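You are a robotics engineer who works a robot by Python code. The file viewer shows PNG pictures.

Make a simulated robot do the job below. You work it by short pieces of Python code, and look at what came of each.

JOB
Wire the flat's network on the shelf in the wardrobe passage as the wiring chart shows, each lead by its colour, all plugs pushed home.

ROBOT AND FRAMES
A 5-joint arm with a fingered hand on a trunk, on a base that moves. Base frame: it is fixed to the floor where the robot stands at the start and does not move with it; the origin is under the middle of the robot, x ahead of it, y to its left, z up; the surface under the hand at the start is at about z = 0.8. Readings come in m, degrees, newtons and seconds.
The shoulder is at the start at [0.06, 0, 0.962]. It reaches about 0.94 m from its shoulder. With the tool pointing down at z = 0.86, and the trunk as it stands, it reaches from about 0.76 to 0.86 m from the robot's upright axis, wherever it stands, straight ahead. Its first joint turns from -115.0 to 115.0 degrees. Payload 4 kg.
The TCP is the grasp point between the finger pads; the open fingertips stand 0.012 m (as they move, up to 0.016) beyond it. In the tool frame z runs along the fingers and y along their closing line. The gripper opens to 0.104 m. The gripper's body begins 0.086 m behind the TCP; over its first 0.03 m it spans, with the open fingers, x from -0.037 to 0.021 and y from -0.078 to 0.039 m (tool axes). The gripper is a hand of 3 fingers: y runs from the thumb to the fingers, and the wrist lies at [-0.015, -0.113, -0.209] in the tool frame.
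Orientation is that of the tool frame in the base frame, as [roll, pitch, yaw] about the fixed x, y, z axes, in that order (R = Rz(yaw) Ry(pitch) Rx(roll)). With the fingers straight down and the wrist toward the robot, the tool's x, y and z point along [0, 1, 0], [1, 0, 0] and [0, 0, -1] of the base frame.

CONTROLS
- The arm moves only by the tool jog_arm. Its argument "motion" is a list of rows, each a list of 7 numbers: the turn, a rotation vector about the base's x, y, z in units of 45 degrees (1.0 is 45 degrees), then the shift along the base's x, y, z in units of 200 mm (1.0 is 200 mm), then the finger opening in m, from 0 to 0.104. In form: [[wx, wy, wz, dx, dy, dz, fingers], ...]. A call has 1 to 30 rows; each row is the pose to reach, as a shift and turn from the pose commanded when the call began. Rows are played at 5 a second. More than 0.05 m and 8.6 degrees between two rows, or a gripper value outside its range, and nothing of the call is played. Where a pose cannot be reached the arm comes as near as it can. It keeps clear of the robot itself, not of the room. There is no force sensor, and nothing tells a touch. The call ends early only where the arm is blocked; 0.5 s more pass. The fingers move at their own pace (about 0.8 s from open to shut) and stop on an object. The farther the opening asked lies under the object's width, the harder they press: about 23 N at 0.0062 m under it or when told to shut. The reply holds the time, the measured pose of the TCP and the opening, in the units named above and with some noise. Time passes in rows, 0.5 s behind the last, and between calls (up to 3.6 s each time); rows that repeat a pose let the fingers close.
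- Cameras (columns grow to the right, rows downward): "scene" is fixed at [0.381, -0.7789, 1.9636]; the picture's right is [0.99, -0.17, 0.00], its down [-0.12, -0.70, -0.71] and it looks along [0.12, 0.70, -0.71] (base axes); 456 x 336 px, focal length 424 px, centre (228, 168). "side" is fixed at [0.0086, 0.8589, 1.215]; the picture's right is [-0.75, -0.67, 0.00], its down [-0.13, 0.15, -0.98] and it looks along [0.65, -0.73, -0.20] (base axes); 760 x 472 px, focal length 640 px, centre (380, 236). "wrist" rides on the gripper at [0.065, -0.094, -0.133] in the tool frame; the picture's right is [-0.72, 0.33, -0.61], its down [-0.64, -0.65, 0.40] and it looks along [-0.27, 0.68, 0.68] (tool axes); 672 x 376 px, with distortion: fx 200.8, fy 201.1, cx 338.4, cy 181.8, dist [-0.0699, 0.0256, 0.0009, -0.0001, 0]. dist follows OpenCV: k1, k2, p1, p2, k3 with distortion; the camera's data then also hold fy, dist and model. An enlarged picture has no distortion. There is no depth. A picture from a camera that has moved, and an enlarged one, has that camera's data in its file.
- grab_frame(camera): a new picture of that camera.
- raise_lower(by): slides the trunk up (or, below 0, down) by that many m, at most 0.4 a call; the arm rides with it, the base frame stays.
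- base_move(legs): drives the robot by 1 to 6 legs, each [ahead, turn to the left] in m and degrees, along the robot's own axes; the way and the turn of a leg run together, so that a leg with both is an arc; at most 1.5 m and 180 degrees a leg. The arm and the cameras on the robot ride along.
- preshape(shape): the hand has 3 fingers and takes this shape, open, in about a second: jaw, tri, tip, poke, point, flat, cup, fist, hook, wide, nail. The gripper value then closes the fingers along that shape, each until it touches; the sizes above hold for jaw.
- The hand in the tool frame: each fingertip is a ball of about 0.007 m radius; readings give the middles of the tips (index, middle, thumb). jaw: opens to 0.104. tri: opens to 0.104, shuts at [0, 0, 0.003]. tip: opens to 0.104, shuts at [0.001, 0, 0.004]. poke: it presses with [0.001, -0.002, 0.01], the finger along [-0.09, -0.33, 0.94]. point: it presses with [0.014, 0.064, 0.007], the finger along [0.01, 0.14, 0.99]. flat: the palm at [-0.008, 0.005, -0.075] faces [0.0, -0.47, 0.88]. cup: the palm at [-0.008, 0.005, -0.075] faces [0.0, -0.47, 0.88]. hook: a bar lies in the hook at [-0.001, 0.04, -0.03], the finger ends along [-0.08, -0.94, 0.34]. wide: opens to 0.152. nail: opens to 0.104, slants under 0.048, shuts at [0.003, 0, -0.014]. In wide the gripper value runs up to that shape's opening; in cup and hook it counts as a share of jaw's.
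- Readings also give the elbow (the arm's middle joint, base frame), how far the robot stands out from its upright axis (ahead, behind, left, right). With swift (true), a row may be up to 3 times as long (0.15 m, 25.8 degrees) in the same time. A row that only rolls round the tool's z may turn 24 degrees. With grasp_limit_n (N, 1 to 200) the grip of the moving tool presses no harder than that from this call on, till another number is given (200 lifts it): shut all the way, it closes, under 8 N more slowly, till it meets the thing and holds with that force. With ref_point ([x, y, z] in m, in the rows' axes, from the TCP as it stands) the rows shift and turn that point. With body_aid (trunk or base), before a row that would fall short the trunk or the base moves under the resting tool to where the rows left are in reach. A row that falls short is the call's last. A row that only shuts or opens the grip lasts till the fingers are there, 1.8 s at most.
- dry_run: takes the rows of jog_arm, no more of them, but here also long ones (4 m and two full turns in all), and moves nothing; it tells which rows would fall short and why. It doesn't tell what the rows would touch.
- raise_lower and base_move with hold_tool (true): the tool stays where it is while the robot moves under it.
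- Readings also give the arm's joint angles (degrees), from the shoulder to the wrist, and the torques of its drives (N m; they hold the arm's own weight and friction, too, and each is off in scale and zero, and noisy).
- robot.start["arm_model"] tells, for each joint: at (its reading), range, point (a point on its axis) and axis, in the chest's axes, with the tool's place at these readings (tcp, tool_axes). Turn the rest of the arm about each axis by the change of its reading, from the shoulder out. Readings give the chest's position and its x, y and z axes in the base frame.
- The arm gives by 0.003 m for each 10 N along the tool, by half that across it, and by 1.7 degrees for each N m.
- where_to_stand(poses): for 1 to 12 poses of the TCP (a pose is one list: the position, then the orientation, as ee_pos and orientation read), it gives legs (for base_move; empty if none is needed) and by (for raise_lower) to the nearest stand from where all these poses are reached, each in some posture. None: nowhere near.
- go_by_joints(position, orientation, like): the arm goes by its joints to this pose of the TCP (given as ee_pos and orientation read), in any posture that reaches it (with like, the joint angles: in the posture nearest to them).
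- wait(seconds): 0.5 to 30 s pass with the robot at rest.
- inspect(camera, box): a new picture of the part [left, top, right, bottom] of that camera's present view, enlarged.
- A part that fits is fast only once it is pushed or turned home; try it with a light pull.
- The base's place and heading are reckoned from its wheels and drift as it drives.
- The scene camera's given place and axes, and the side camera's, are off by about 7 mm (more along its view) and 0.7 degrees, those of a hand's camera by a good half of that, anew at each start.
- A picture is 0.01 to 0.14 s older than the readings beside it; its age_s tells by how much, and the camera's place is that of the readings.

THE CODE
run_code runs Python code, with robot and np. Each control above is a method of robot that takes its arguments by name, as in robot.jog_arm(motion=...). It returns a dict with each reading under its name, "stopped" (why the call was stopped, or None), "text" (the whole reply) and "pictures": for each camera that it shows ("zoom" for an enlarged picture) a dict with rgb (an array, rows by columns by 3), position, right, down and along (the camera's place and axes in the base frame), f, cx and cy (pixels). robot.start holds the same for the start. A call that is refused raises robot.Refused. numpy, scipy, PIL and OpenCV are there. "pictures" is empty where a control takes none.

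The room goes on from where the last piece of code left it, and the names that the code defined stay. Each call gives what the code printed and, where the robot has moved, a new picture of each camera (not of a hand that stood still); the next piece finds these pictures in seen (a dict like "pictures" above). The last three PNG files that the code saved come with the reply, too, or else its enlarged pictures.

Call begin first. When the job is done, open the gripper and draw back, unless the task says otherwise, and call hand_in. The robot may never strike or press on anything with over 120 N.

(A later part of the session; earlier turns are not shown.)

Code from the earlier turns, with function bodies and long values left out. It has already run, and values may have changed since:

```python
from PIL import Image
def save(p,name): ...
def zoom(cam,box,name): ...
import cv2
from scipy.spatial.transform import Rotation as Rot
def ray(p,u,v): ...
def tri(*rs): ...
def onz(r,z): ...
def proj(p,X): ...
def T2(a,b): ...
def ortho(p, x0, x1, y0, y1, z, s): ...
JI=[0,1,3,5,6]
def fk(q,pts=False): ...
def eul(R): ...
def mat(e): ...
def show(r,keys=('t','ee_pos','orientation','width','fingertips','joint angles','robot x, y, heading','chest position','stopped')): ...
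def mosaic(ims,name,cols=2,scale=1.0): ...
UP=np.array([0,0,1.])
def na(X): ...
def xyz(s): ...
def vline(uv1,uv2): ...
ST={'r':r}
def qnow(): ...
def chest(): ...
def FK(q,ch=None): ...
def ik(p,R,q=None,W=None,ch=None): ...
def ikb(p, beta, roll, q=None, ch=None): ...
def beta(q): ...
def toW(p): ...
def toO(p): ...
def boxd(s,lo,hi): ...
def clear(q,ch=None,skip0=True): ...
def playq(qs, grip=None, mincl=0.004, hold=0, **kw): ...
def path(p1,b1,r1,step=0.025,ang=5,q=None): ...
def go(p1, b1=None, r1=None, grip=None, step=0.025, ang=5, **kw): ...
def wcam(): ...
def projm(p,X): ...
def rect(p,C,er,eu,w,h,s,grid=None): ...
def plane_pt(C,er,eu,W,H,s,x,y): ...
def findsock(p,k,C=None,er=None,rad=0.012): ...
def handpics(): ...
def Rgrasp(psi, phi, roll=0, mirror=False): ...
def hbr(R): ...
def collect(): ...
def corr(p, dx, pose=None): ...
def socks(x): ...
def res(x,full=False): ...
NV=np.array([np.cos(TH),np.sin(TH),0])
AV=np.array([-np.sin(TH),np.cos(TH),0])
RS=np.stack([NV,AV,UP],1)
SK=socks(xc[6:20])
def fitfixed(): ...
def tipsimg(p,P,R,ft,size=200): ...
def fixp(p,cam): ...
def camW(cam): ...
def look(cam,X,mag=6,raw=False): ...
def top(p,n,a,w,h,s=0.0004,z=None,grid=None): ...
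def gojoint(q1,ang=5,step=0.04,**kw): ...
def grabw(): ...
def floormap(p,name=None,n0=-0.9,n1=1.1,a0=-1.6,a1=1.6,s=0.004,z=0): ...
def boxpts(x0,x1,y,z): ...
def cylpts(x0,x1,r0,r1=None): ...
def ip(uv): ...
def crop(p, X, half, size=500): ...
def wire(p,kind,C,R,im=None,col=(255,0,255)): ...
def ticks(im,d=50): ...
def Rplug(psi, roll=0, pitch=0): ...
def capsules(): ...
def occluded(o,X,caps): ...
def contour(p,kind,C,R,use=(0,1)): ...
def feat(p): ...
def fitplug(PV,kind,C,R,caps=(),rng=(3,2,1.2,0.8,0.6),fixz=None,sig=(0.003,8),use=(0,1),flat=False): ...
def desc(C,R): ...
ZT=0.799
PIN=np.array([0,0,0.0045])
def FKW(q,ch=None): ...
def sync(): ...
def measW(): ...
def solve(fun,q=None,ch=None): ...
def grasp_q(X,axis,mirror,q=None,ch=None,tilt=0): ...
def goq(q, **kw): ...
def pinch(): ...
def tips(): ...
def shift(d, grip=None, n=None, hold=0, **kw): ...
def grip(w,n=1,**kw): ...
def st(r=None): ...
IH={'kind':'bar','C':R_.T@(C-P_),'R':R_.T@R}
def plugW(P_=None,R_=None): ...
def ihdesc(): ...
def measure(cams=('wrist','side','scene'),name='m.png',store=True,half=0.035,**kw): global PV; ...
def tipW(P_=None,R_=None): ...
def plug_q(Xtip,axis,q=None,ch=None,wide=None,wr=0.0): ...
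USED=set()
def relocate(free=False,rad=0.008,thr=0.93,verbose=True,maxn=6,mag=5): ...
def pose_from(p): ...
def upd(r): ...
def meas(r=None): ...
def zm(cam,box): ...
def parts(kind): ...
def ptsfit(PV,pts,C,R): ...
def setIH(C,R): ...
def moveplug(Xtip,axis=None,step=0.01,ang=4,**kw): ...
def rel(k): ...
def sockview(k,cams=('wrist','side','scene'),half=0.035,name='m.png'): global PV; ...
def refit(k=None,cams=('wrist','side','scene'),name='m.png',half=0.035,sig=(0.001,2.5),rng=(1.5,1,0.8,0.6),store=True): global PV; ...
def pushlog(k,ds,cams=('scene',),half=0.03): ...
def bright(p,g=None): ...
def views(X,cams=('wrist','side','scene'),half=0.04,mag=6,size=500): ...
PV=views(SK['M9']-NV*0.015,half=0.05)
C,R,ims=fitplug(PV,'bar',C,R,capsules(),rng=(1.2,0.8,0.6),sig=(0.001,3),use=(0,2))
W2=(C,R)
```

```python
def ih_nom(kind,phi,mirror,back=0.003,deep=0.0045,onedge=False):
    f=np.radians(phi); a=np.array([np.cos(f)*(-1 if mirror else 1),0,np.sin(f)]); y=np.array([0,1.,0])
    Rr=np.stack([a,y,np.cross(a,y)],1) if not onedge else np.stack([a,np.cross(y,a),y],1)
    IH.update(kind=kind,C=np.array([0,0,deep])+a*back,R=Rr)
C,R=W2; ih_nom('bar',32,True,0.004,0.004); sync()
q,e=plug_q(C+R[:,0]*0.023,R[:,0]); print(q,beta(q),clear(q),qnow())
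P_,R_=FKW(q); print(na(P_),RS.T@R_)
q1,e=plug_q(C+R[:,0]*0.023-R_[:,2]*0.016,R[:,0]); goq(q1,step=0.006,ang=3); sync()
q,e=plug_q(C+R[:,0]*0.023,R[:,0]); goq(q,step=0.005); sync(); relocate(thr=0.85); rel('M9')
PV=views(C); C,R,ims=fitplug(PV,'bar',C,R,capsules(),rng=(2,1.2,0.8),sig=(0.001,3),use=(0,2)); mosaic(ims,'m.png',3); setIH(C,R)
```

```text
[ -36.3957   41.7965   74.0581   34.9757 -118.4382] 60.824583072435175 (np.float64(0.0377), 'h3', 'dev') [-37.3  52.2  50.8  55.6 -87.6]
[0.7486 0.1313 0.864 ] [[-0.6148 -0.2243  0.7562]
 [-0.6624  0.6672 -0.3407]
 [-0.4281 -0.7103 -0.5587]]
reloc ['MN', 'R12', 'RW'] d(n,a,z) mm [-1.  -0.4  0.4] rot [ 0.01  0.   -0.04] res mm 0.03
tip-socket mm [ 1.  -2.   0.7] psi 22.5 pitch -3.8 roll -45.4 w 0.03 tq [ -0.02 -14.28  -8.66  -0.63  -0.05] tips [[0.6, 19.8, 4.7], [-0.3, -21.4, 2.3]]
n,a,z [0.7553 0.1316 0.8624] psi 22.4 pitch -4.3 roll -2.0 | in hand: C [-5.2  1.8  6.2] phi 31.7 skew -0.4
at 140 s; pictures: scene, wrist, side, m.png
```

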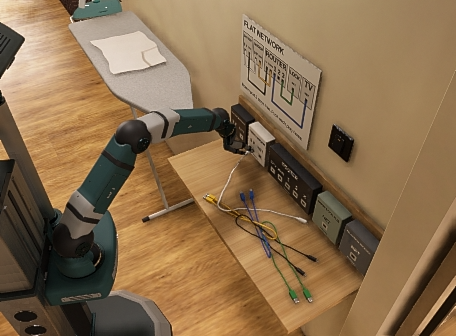

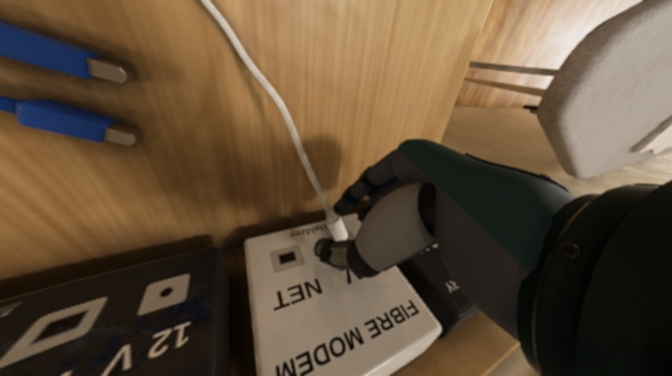

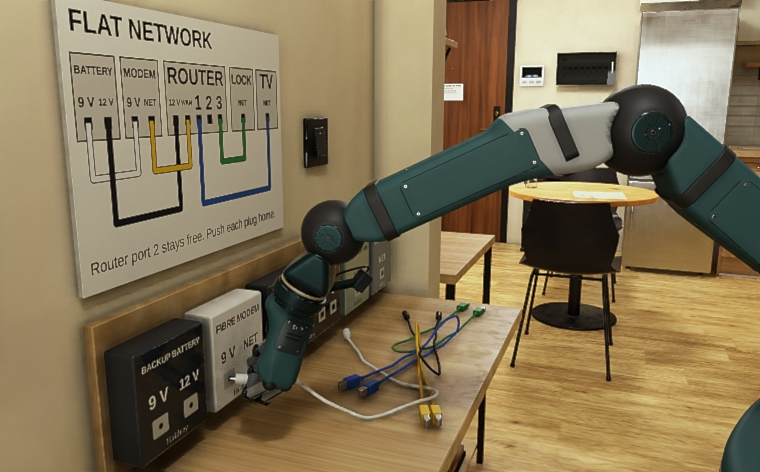

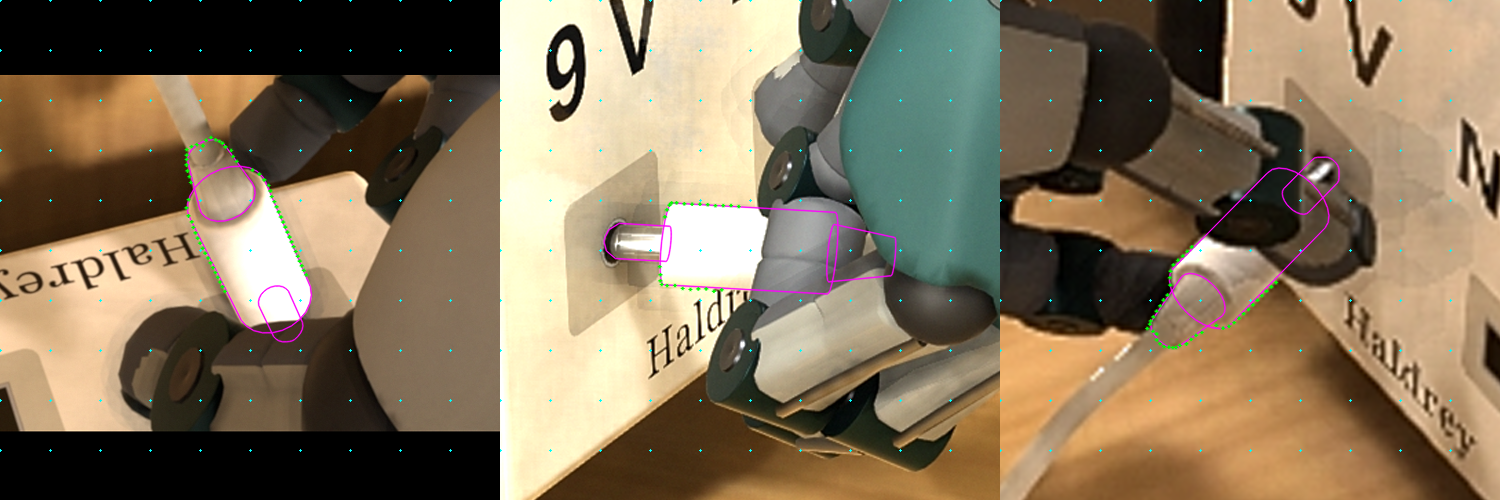

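```python
R_=measW()[1]; shift(R_[:,1]*0.0025+R[:,0]*0.001,hold=1); setIH(C,R)
grip(0.016,3); grip(0.0,grasp_limit_n=14); upd(robot.wait(seconds=1)); sync(); rel('M9')
relocate(thr=0.85); refit('M9',sig=(0.002,6),rng=(2.5,1.5,1,0.8))
```

```text
n,a,z [0.7553 0.1316 0.8624] psi 22.4 pitch -4.3 roll -2.0 | in hand: C [-3.6 -1.4  7.2] phi 31.7 skew -0.5
tip-socket mm [1.6 0.5 0.2] psi 22.4 pitch -4.3 roll -2.0 w 0.0126 tq [ -0.5  -14.15  -9.06  -0.76  -0.09] tips [[1.6, 10.8, 3.2], [0.7, -12.7, 1.1]]
reloc ['MN', 'R12', 'RW'] d(n,a,z) mm [ 0.6 -1.3  0.1] rot [-0.02 -0.01 -0.01] res mm 0.03
n,a,z [0.7551 0.1315 0.8619] psi 24.5 pitch -5.5 roll -4.5 | in hand: C [-3.7 -0.3  6.7] phi 29.4 skew 0.1
tip-socket mm [1.2 0.9 0.3] psi 24.5 pitch -5.5 roll -4.5 w 0.0126 tq [ -0.5  -14.15  -9.06  -0.76  -0.09] tips [[1.6, 10.8, 3.2], [0.7, -12.7, 1.1]]
at 145 s; pictures: scene, wrist, side, m.png
```

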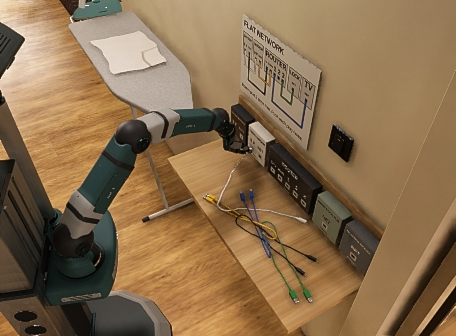

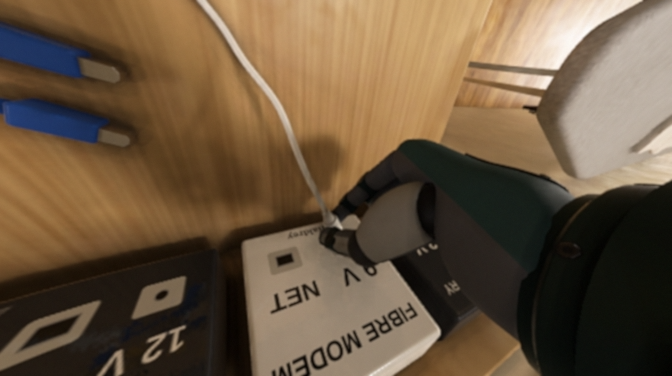

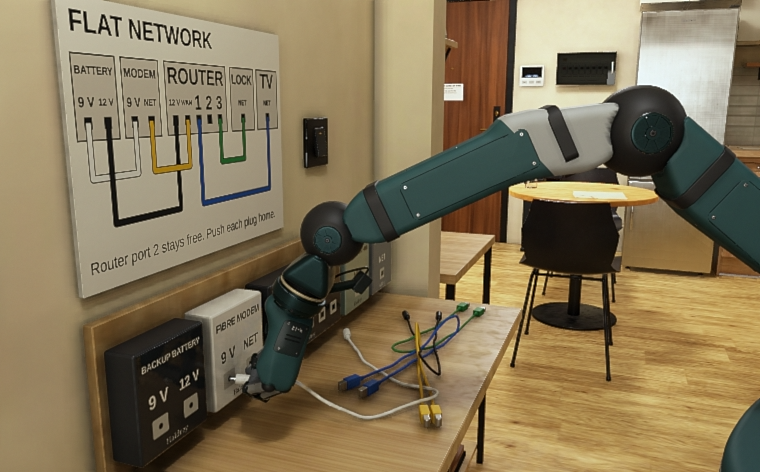

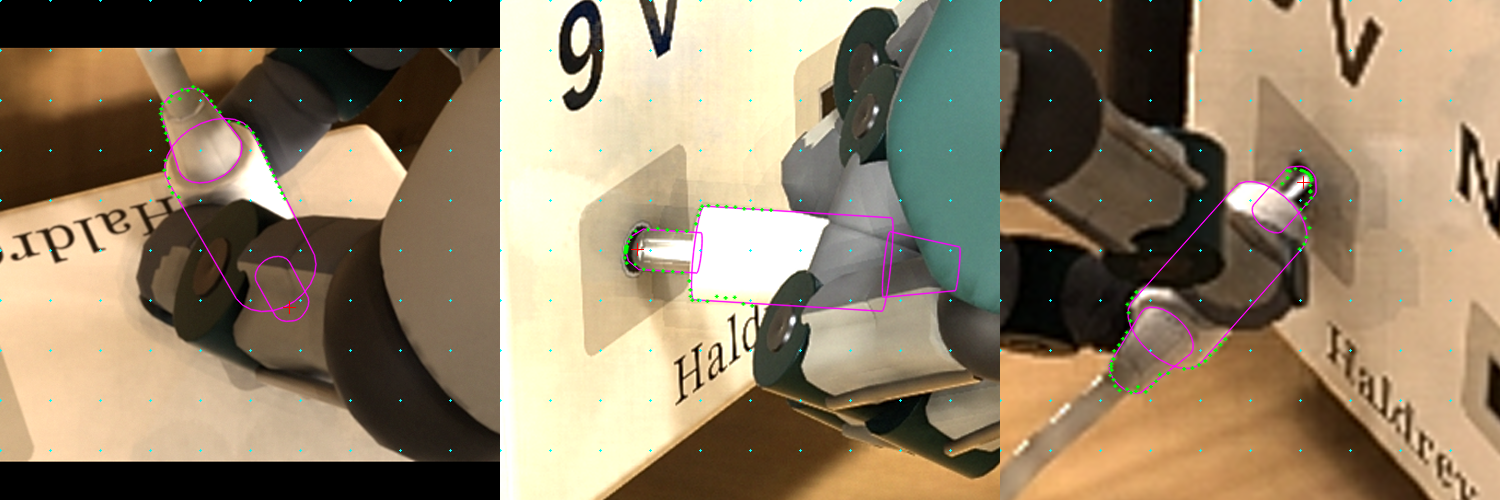

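```python
def moveplug(Xtip,axis=None,step=0.01,ang=3,**kw):
    axis=NV if axis is None else axis
    sync(); X0=tipW(); a0=plugW()[1][:,0]; qe,e=plug_q(Xtip,axis)
    if np.linalg.norm(e[:3])>0.5: raise Exception('ik %s'%e)
    rot=np.degrees(Rot.from_matrix(FK(qe)[1]@FK(qnow())[1].T).magnitude())
    n=int(max(1,np.ceil(np.linalg.norm(Xtip-X0)/step),np.ceil(rot/ang))); qs=[qnow()]
    for t in np.linspace(0,1,n+1)[1:]:
        a=a0+(axis-a0)*t; q,e=plug_q(X0+(Xtip-X0)*t,a/np.linalg.norm(a),qs[-1]); qs.append(q)
    r=playq(qs,**kw); sync(); return r
a=plugW()[1][:,0]; moveplug(tipW()-a*0.005,a,step=0.003)
moveplug(SK['M9']-NV*0.005,hold=1); relocate(thr=0.85); refit('M9',sig=(0.0007,1.5))
```

```text
reloc ['MN'] d(n,a,z) mm [ 0.1  0.9 -0.6] rot [0.01 0.01 0.  ] res mm 0.0
n,a,z [0.7466 0.142  0.8651] psi 1.5 pitch 2.1 roll 7.4 | in hand: C [-3.6 -0.6  6.3] phi 30.3 skew 2.4
tip-socket mm [-5.1  2.6  0.4] psi 1.5 pitch 2.1 roll 7.4 w 0.0126 tq [ -0.25 -14.77  -8.83  -0.54  -0.01] tips [[1.6, 10.8, 3.2], [0.4, -11.9, 1.1]]
at 148 s; pictures: scene, wrist, side, m.png
```

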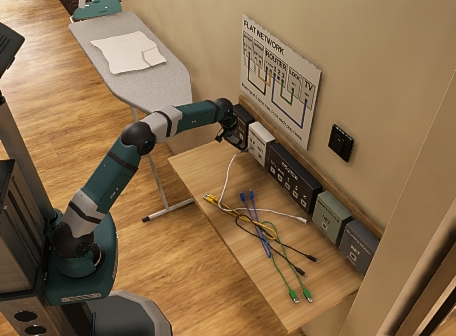

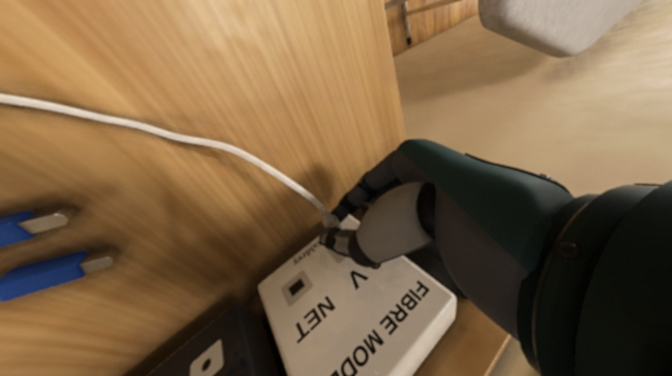

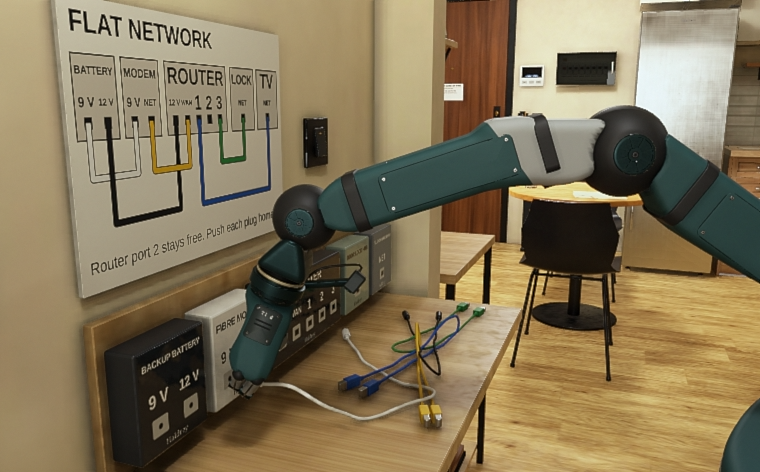

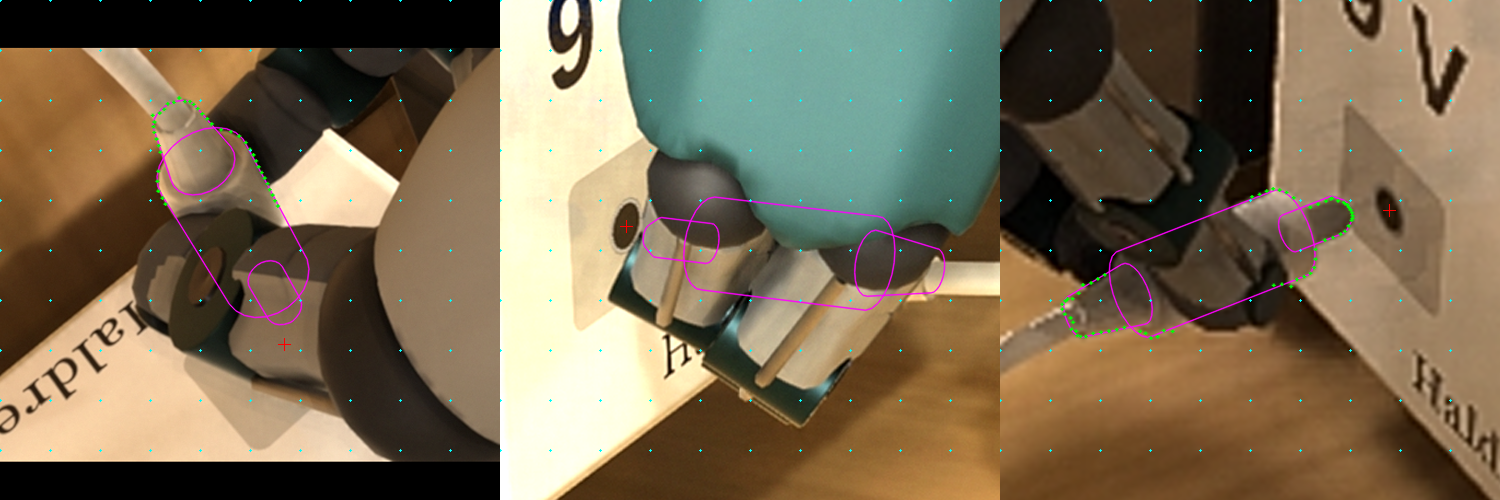

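```python
ih_nom('bar',29.6,True); IH['C']=np.array([-3.7,-0.4,6.7])/1000; rel('M9')
pushlog('M9',[(3.5,-1.8,0),(3,0,0),(3,0,0),(3,0,0)])
```

```text
tip-socket mm [-4.8  1.9  0.8] psi -0.1 pitch 0.2 roll -33.5 w 0.0126 tq [ -0.25 -14.77  -8.83  -0.54  -0.01] tips [[1.6, 10.8, 3.2], [0.4, -11.9, 1.1]]
tip-socket mm [-0.3  0.5  0.2] psi -0.0 pitch 0.2 roll -33.8 w 0.0126 tq [  0.16 -14.85  -9.01  -0.56  -0.06] tips [[1.6, 10.8, 3.2], [0.4, -11.9, 1.1]]
tip-socket mm [ 3.2  0.  -0. ] psi -0.2 pitch 0.2 roll -33.7 w 0.0126 tq [  0.24 -14.68  -9.69  -0.68  -0.1 ] tips [[1.6, 10.8, 3.2], [-0.5, -11.3, 1.9]]
tip-socket mm [4.9 1.4 0.6] psi -0.1 pitch 0.2 roll -33.7 w 0.0127 tq [  1.07 -15.85 -10.09  -1.01  -0.16] tips [[1.6, 10.8, 3.2], [0.9, -10.9, 1.9]]
tip-socket mm [6.8 2.2 0.9] psi -0.3 pitch 0.4 roll -33.7 w 0.0126 tq [  1.29 -15.62 -11.54  -1.75  -0.33] tips [[1.6, 10.8, 3.2], [0.9, -10.9, 1.9]]
at 151 s; pictures: scene, wrist, side, m.png
```

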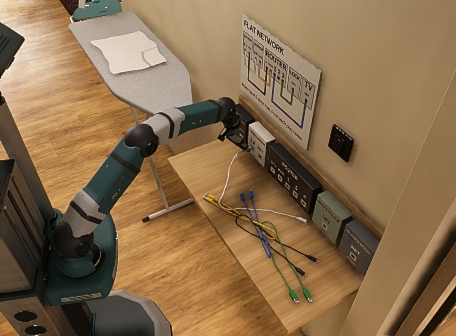

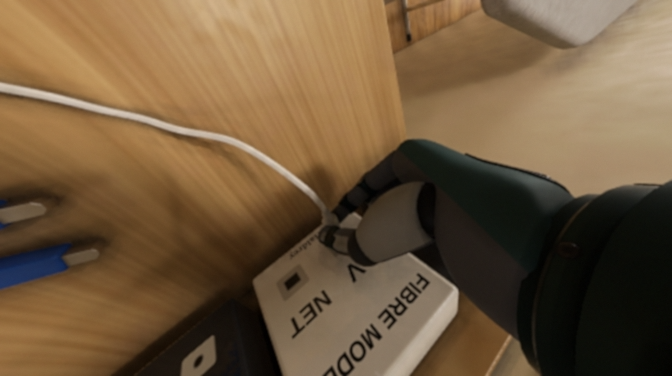

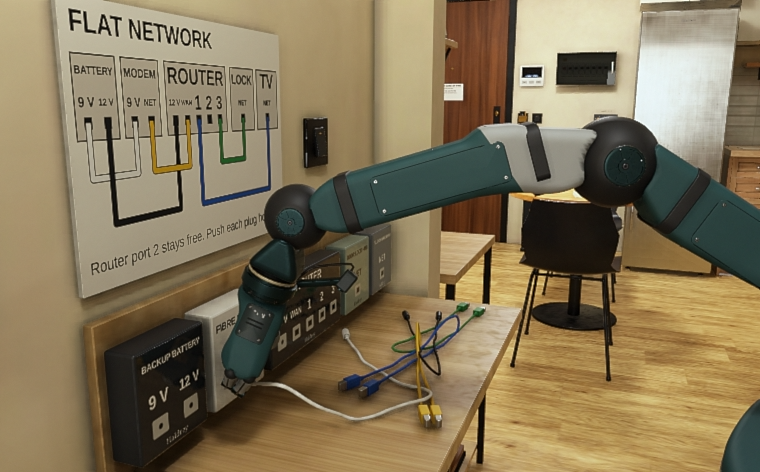

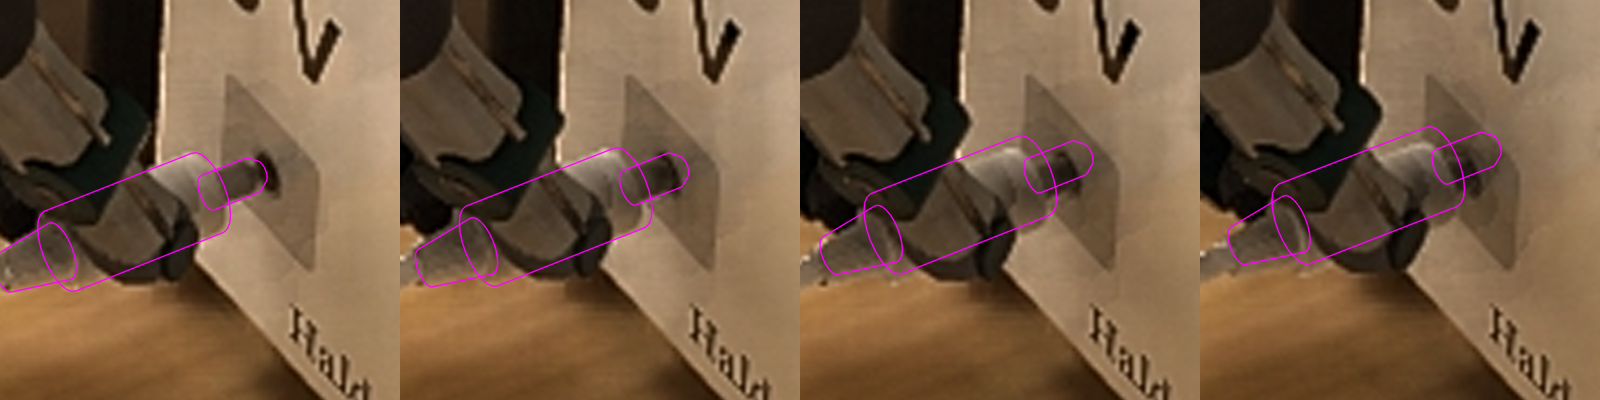

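```python
def jac(q,pt=PIN):
    p,R=FKW(q); x=p+R@pt; J=np.zeros((6,5))
    for i in range(5):
        d=np.zeros(5); d[i]=0.01; p2,R2=FKW(q+d); J[:3,i]=(p2+R2@pt-x)/np.radians(0.01); J[3:,i]=Rot.from_matrix(R2@R.T).as_rotvec()/np.radians(0.01)
    return J
def tq(): return np.array(ST['r']['joint torques'])[JI]
def force(t0):
    # force the hand exerts, in n,a,z
    J=jac(qnow())[:3]; w=1/np.array([0.35,0.6,0.4,0.1,0.04]); return na(np.linalg.lstsq(J.T*w[:,None],(tq()-t0)*w,rcond=None)[0])
T0=np.array([0,-15,-9,-0.53,-0.03]); print(force(T0))
relocate(thr=0.85); refit('M9',sig=(0.002,6),rng=(2.5,1.5,1,0.8),half=0.03)
```

```text
[ 5.9063 -0.624   0.9666]
reloc ['MN'] d(n,a,z) mm [-1.2 -1.3 -0.4] rot [ 0.    0.   -0.01] res mm 0.01
n,a,z [0.7561 0.1407 0.8644] psi -2.1 pitch -1.2 roll -31.0 | in hand: C [-2.5 -0.8  6.3] phi 29.2 skew -2.4
tip-socket mm [ 4.3 -0.2  1.1] psi -2.1 pitch -1.2 roll -31.0 w 0.0126 tq [  1.29 -15.62 -11.54  -1.75  -0.33] tips [[1.6, 10.8, 3.2], [0.9, -10.9, 1.9]]
at 151 s; pictures: m.png
```

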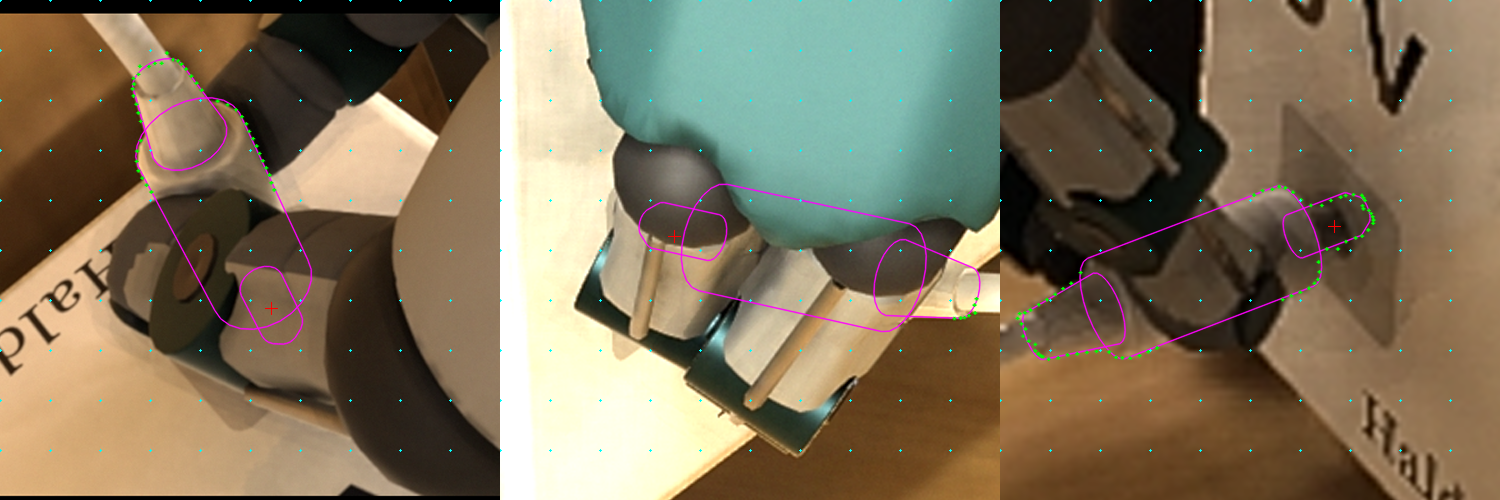

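```python
def pushlog(k,ds,cams=('scene',),half=0.03,fmax=15,t0=None):
    ims=[]; t0=T0 if t0 is None else t0
    for d in ds:
        shift(xyz(np.array(d)/1000),hold=0); rel(k); F=force(t0); print('   F',np.round(F,1))
        C,R=plugW()
        for p in views(SK[k]-NV*0.012,cams,half,size=400): ims.append(wire(p,IH['kind'],C,R))
        if F[0]>fmax: break
    mosaic(ims,'m.png',4 if len(cams)<3 else 3)
grip(0.0,grasp_limit_n=22); rel('M9')
pushlog('M9',[(2,-0.5,-0.5),(2,-0.4,-0.3),(2,-0.4,-0.3),(2,-0.4,-0.3)])
```

```text
tip-socket mm [ 4.5 -0.5  1. ] psi -2.1 pitch -1.2 roll -31.0 w 0.0102 tq [  1.23 -16.06 -10.9   -1.84  -0.25] tips [[1.6, 10.8, 3.2], [1.0, -9.6, 2.1]]
tip-socket mm [ 3.9 -2.2  0.7] psi -2.2 pitch -1.2 roll -31.0 w 0.0101 tq [  1.82 -15.71 -12.02  -2.25  -0.34] tips [[1.6, 10.8, 3.2], [1.0, -9.6, 2.1]]
   F [ 8.  -0.7  0.8]
tip-socket mm [ 7.7 -1.9  0.5] psi -2.2 pitch -1.2 roll -31.0 w 0.0102 tq [  1.65 -15.7  -12.02  -2.32  -0.39] tips [[1.6, 10.8, 3.2], [1.0, -9.6, 2.1]]
   F [ 8.5 -0.5  0.6]
tip-socket mm [ 9.7 -2.2  0.6] psi -2.2 pitch -1.2 roll -31.0 w 0.0102 tq [  2.23 -15.96 -11.95  -2.49  -0.35] tips [[1.6, 10.8, 3.2], [1.0, -9.6, 2.1]]
   F [ 9.1 -1.   0.6]
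tip-socket mm [ 9.9 -2.2  0.5] psi -2.2 pitch -1.2 roll -31.0 w 0.0102 tq [  2.33 -15.86 -12.26  -2.89  -0.41] tips [[1.6, 10.8, 3.2], [1.0, -9.6, 2.1]]
   F [11.  -0.7  0.1]
at 153 s; pictures: scene, wrist, side, m.png
```

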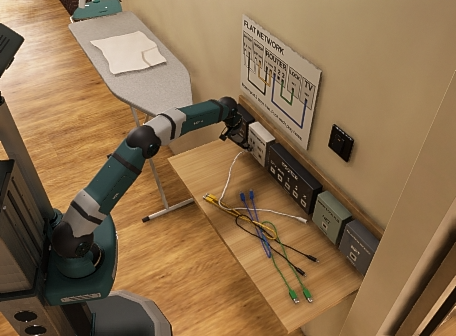

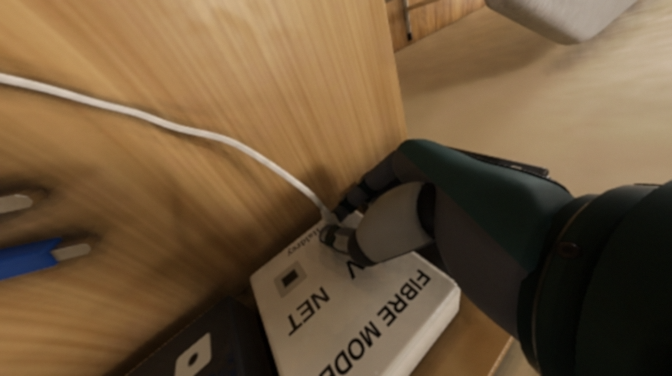

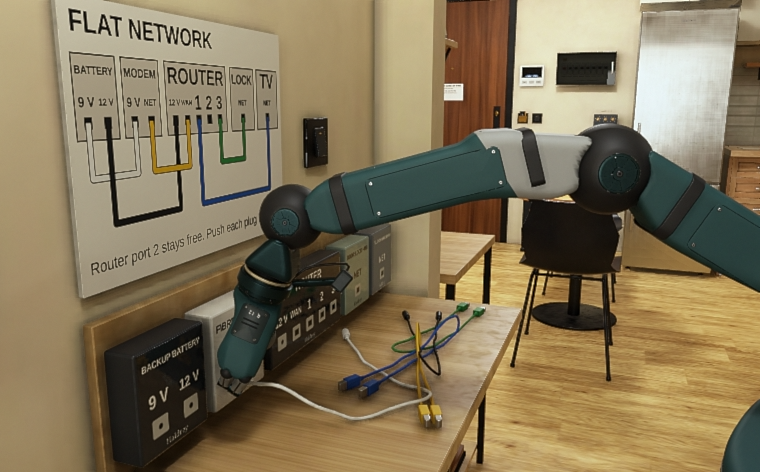

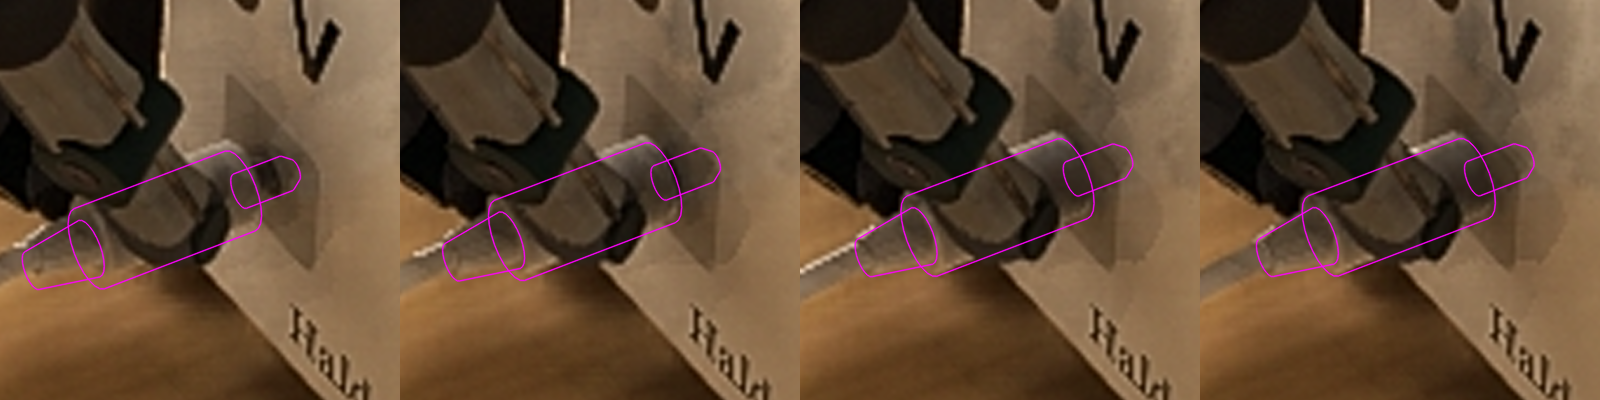

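```python
pushlog('M9',[(2,-0.3,-0.3),(2,-0.3,-0.3),(2,-0.3,-0.3)],fmax=15.5)
relocate(thr=0.85); refit('M9',sig=(0.002,4),rng=(2,1.5,1,0.8),half=0.03,name='m2.png')
```

```text
tip-socket mm [10.1 -2.3 -0.4] psi -2.7 pitch -1.1 roll -30.8 w 0.0103 tq [  3.4  -16.38 -13.67  -4.23  -0.62] tips [[1.6, 10.8, 3.2], [2.3, -9.9, 1.4]]
   F [17.2 -0.8 -0.2]
reloc ['MN'] d(n,a,z) mm [1.4 1.3 0.9] rot [-0.01 -0.01  0.01] res mm 0.01
n,a,z [0.7617 0.1402 0.8638] psi -1.0 pitch -3.1 roll -31.0 | in hand: C [-1.2 -0.8  5.6] phi 26.7 skew -2.0
tip-socket mm [10.  -0.3  1.2] psi -1.0 pitch -3.1 roll -31.0 w 0.0103 tq [  3.4  -16.38 -13.67  -4.23  -0.62] tips [[1.6, 10.8, 3.2], [2.3, -9.9, 1.4]]
at 154 s; pictures: scene, wrist, side, m.png, m2.png
```

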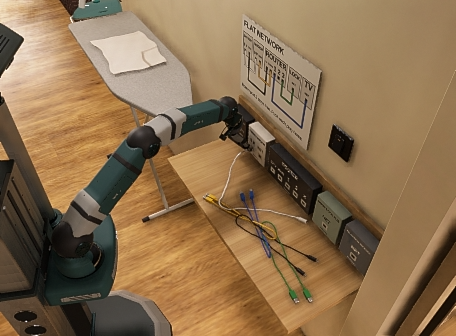

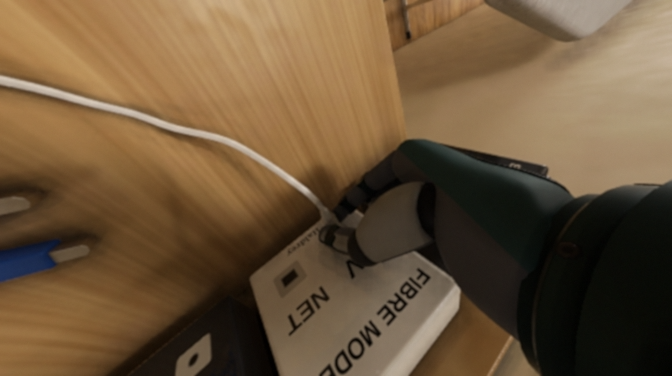

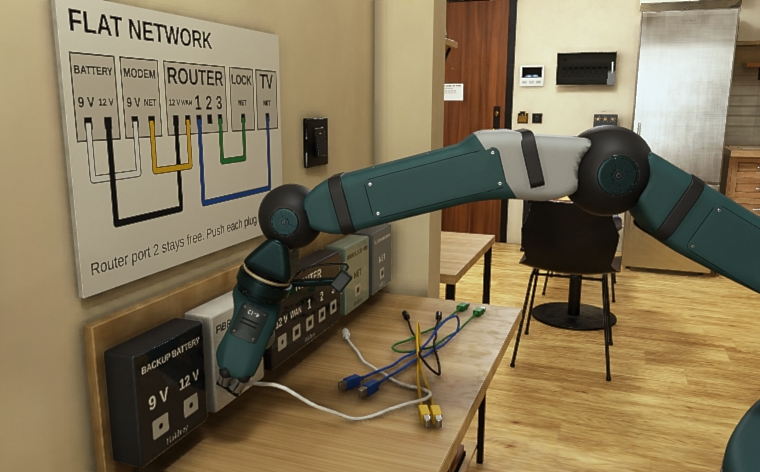

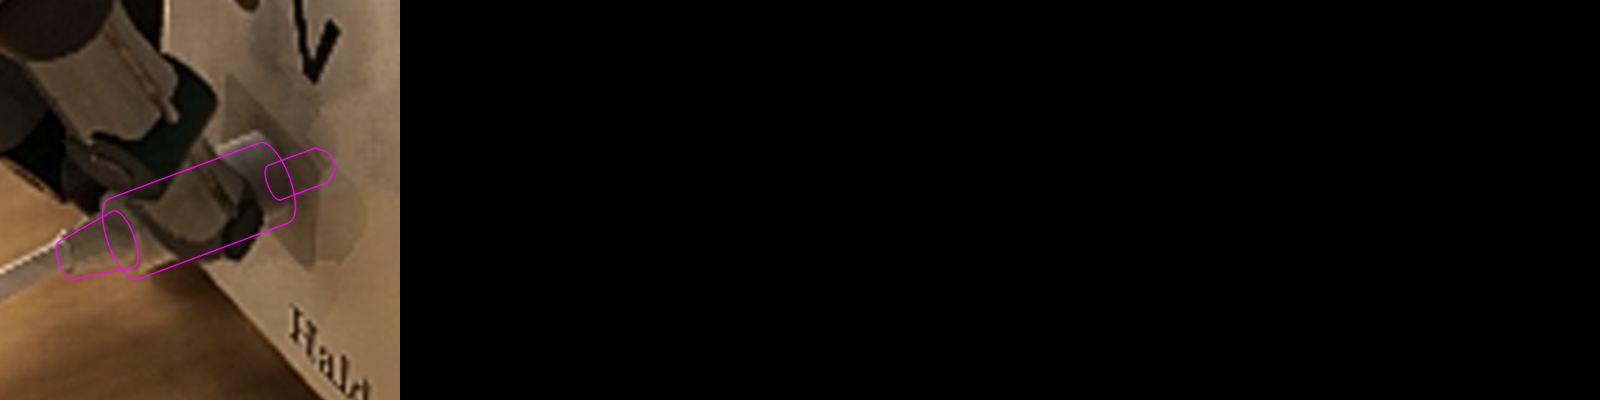

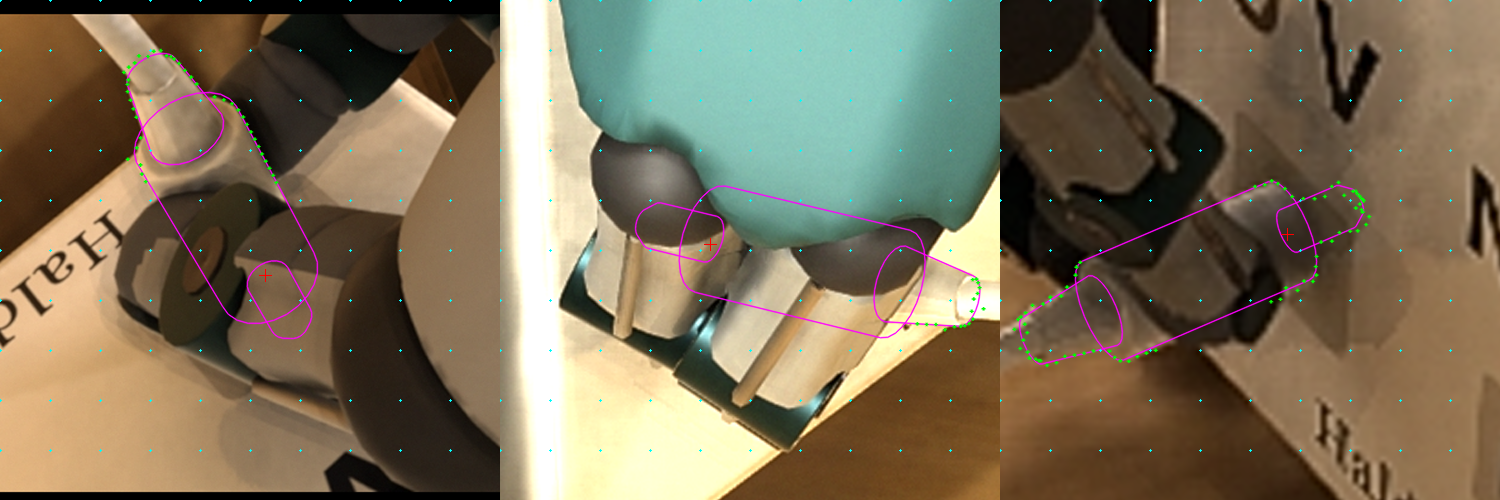

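```python
for d in [(-4,0.6,0.6),(-2,0.4,0.3),(-1.5,0.3,0.3),(-1.5,0.3,0.3),(-1.5,0,0)]:
    shift(xyz(np.array(d)/1000)); F=force(T0); rel('M9'); print('  F',np.round(F,1))
    if F[0]<-1.5: break
grip(0.028,2); USED.add('M9')
R_=measW()[1]; shift(-R_[:,2]*0.03-NV*0.01,n=5); shift(UP*0.06-NV*0.04)
def seated(k,kind,cams=('side','scene','wrist'),name='m.png'):
    global PV
    C=SK[k]-NV*0.013; PV=views(C,cams,0.03); C,R,ims=fitplug(PV,kind,C,Rplug(0),capsules(),rng=(2,1.2,0.8,0.6),sig=(0.002,4),use=(0,2))
    print(k,'gap mm %.1f'%((SK[k]-C)@NV*1000-13),np.round(na(C-SK[k])*1000,1),desc(C,R)); mosaic([p['rgb'] for p in PV]+ims,name,len(PV))
seated('M9','bar',('side','scene'))
```

```text
tip-socket mm [ 8.9 -1.   1.4] psi -1.0 pitch -3.2 roll -31.1 w 0.0103 tq [  1.59 -15.08 -11.25  -2.3   -0.28] tips [[1.6, 10.8, 3.2], [0.6, -10.6, 1.6]]
  F [ 8.4 -0.2 -0.6]
tip-socket mm [10.1 -0.7  1.8] psi -1.0 pitch -3.3 roll -31.0 w 0.0102 tq [  1.27 -15.62 -10.51  -1.35  -0.23] tips [[1.6, 10.8, 3.2], [0.8, -9.6, 2.0]]
  F [ 4.  -1.   0.7]
tip-socket mm [ 9.4 -1.9  1.8] psi -0.6 pitch -3.4 roll -31.2 w 0.0101 tq [  0.06 -15.39 -10.27  -1.03  -0.08] tips [[1.6, 10.8, 3.2], [0.8, -9.6, 2.0]]
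  F [1.9 0.4 0.8]
tip-socket mm [ 9.  -1.7  1.7] psi -0.7 pitch -3.4 roll -31.2 w 0.0104 tq [ -1.99 -15.48  -8.94  -0.32   0.03] tips [[1.6, 10.8, 3.2], [-1.3, -10.5, 1.8]]
  F [-1.9  2.4  0.8]
M9 gap mm -0.2 [-12.8   0.2   0.2] n,a,z [0.762  0.1402 0.864 ] psi 0.5 pitch 0.1 roll -1.5
at 160 s; pictures: scene, wrist, side, m.png
```

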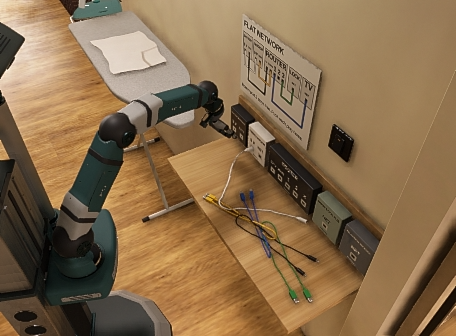

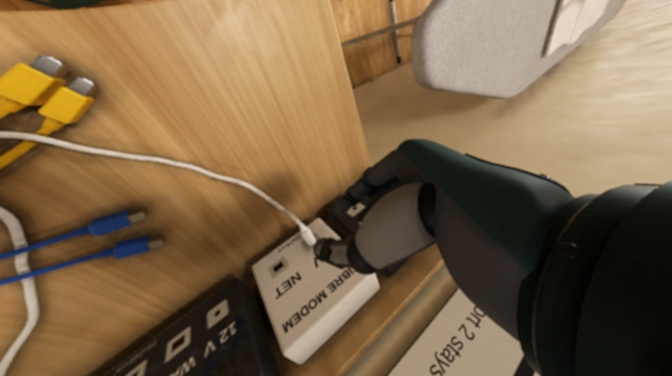

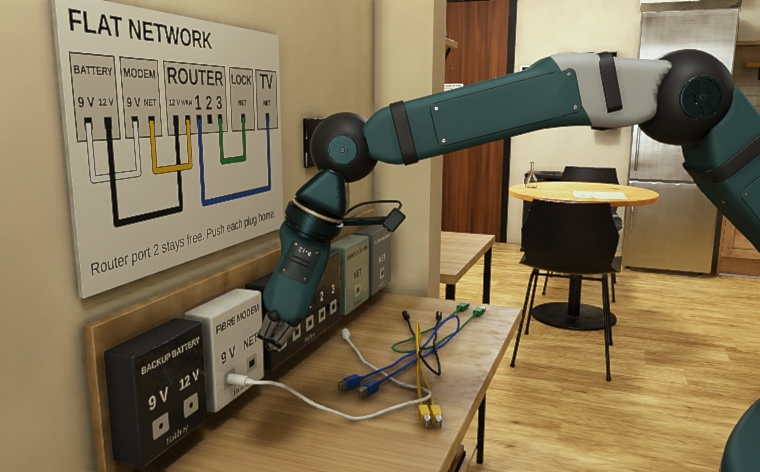

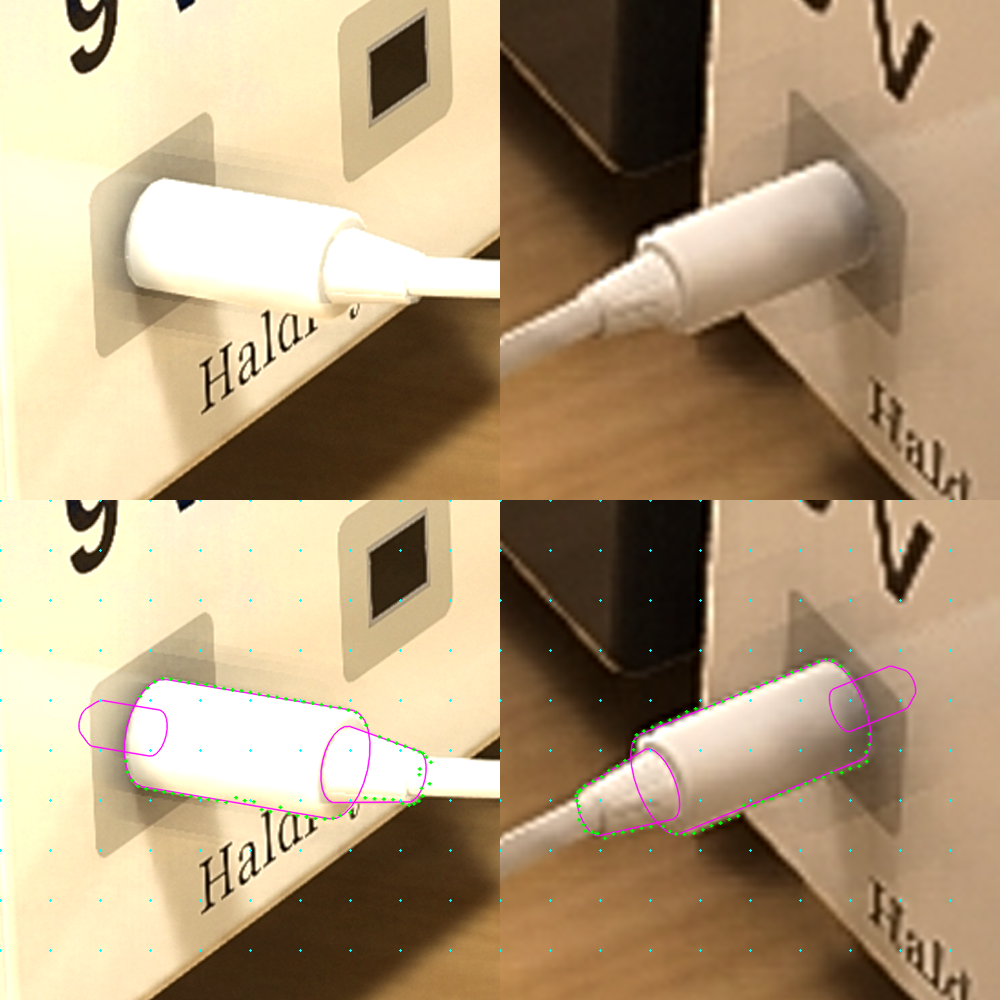

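```python
def bright(p,g=None):
    im=np.asarray(p['rgb']).astype(float); g=g or min(3,max(1,215/np.percentile(im.max(2),97))); o=dict(p); o['rgb']=np.clip(im*g,0,255).astype(np.uint8); return o
def goW(s,b=None,ro=None,**kw):
    r=go(toO(xyz(s)),b,ro,**kw); sync(); return r
goW((0.64,0.05,0.97),65,-30); goW((0.64,-0.14,0.93),72,0); relocate()
def topmap(p,n0=0.45,n1=0.80,a0=-0.52,a1=0.34,s=0.0006,z=None):
    C=xyz(((n0+n1)/2,(a0+a1)/2,ZT+0.005 if z is None else z)); im=rect(p,C,-AV,NV,a1-a0,n1-n0,s); H,W=im.shape[:2]; ov=im.copy()
    for n in np.arange(np.ceil(n0*20)/20,n1,0.05): y=int((n1-n)/s); cv2.line(ov,(0,y),(W,y),(0,255,255),1)
    for a in np.arange(np.ceil(a0*20)/20,a1,0.05): x=int((a1-a)/s); cv2.line(ov,(x,0),(x,H),(0,255,255),1)
    im=cv2.addWeighted(im,0.75,ov,0.25,0)
    for n in np.arange(np.ceil(n0*20)/20,n1,0.05): cv2.putText(im,'%.2f'%n,(0,int((n1-n)/s)-2),0,0.45,(255,255,255))
    for a in np.arange(np.ceil(a0*20)/20,a1,0.05): cv2.putText(im,'%.2f'%a,(int((a1-a)/s)+2,H-4),0,0.45,(255,255,255))
    return im
def stitch(cam,n0=0.45,n1=0.80,a0=-0.52,a1=0.34,s=0.0006,mag=4,na_=6,nn=2,z=None):
    out=None
    ps=[look(cam,xyz((n,a,ZT)),mag) for a in np.linspace(a0,a1,2*na_+1)[1::2] for n in np.linspace(n0,n1,2*nn+1)[1::2]]
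    ps=[look(cam,xyz(((n0+n1)/2,(a0+a1)/2,ZT)),1.5)]+ps
    for p in ps:
        im=topmap(p,n0,n1,a0,a1,s,z); o=dict(p); o['rgb']=np.zeros_like(p['rgb']); o['rgb'][3:-3,3:-3]=255
        m=rect(o,xyz(((n0+n1)/2,(a0+a1)/2,ZT+0.005 if z is None else z)),-AV,NV,a1-a0,n1-n0,s)[...,0]>250
        if out is None: out=im
        else: out[m]=im[m]
    return out
pa=look('wrist',xyz((0.56,0.01,0.81)),3.5); pb=look('side',xyz((0.56,0.0,0.81)),6)
mosaic([pa,pb],'m.png',2)
Image.fromarray(stitch('wrist',a0=-0.2,a1=0.25,na_=3,mag=3,s=0.0005)).save('m2.png')
```

```text
reloc ['RW', 'R1', 'R12', 'R2', 'R3'] d(n,a,z) mm [-1.1  0.3  0.4] rot [ 0.03 -0.   -0.01] res mm 0.05
at 166 s; pictures: scene, wrist, side, m.png, m2.png
```

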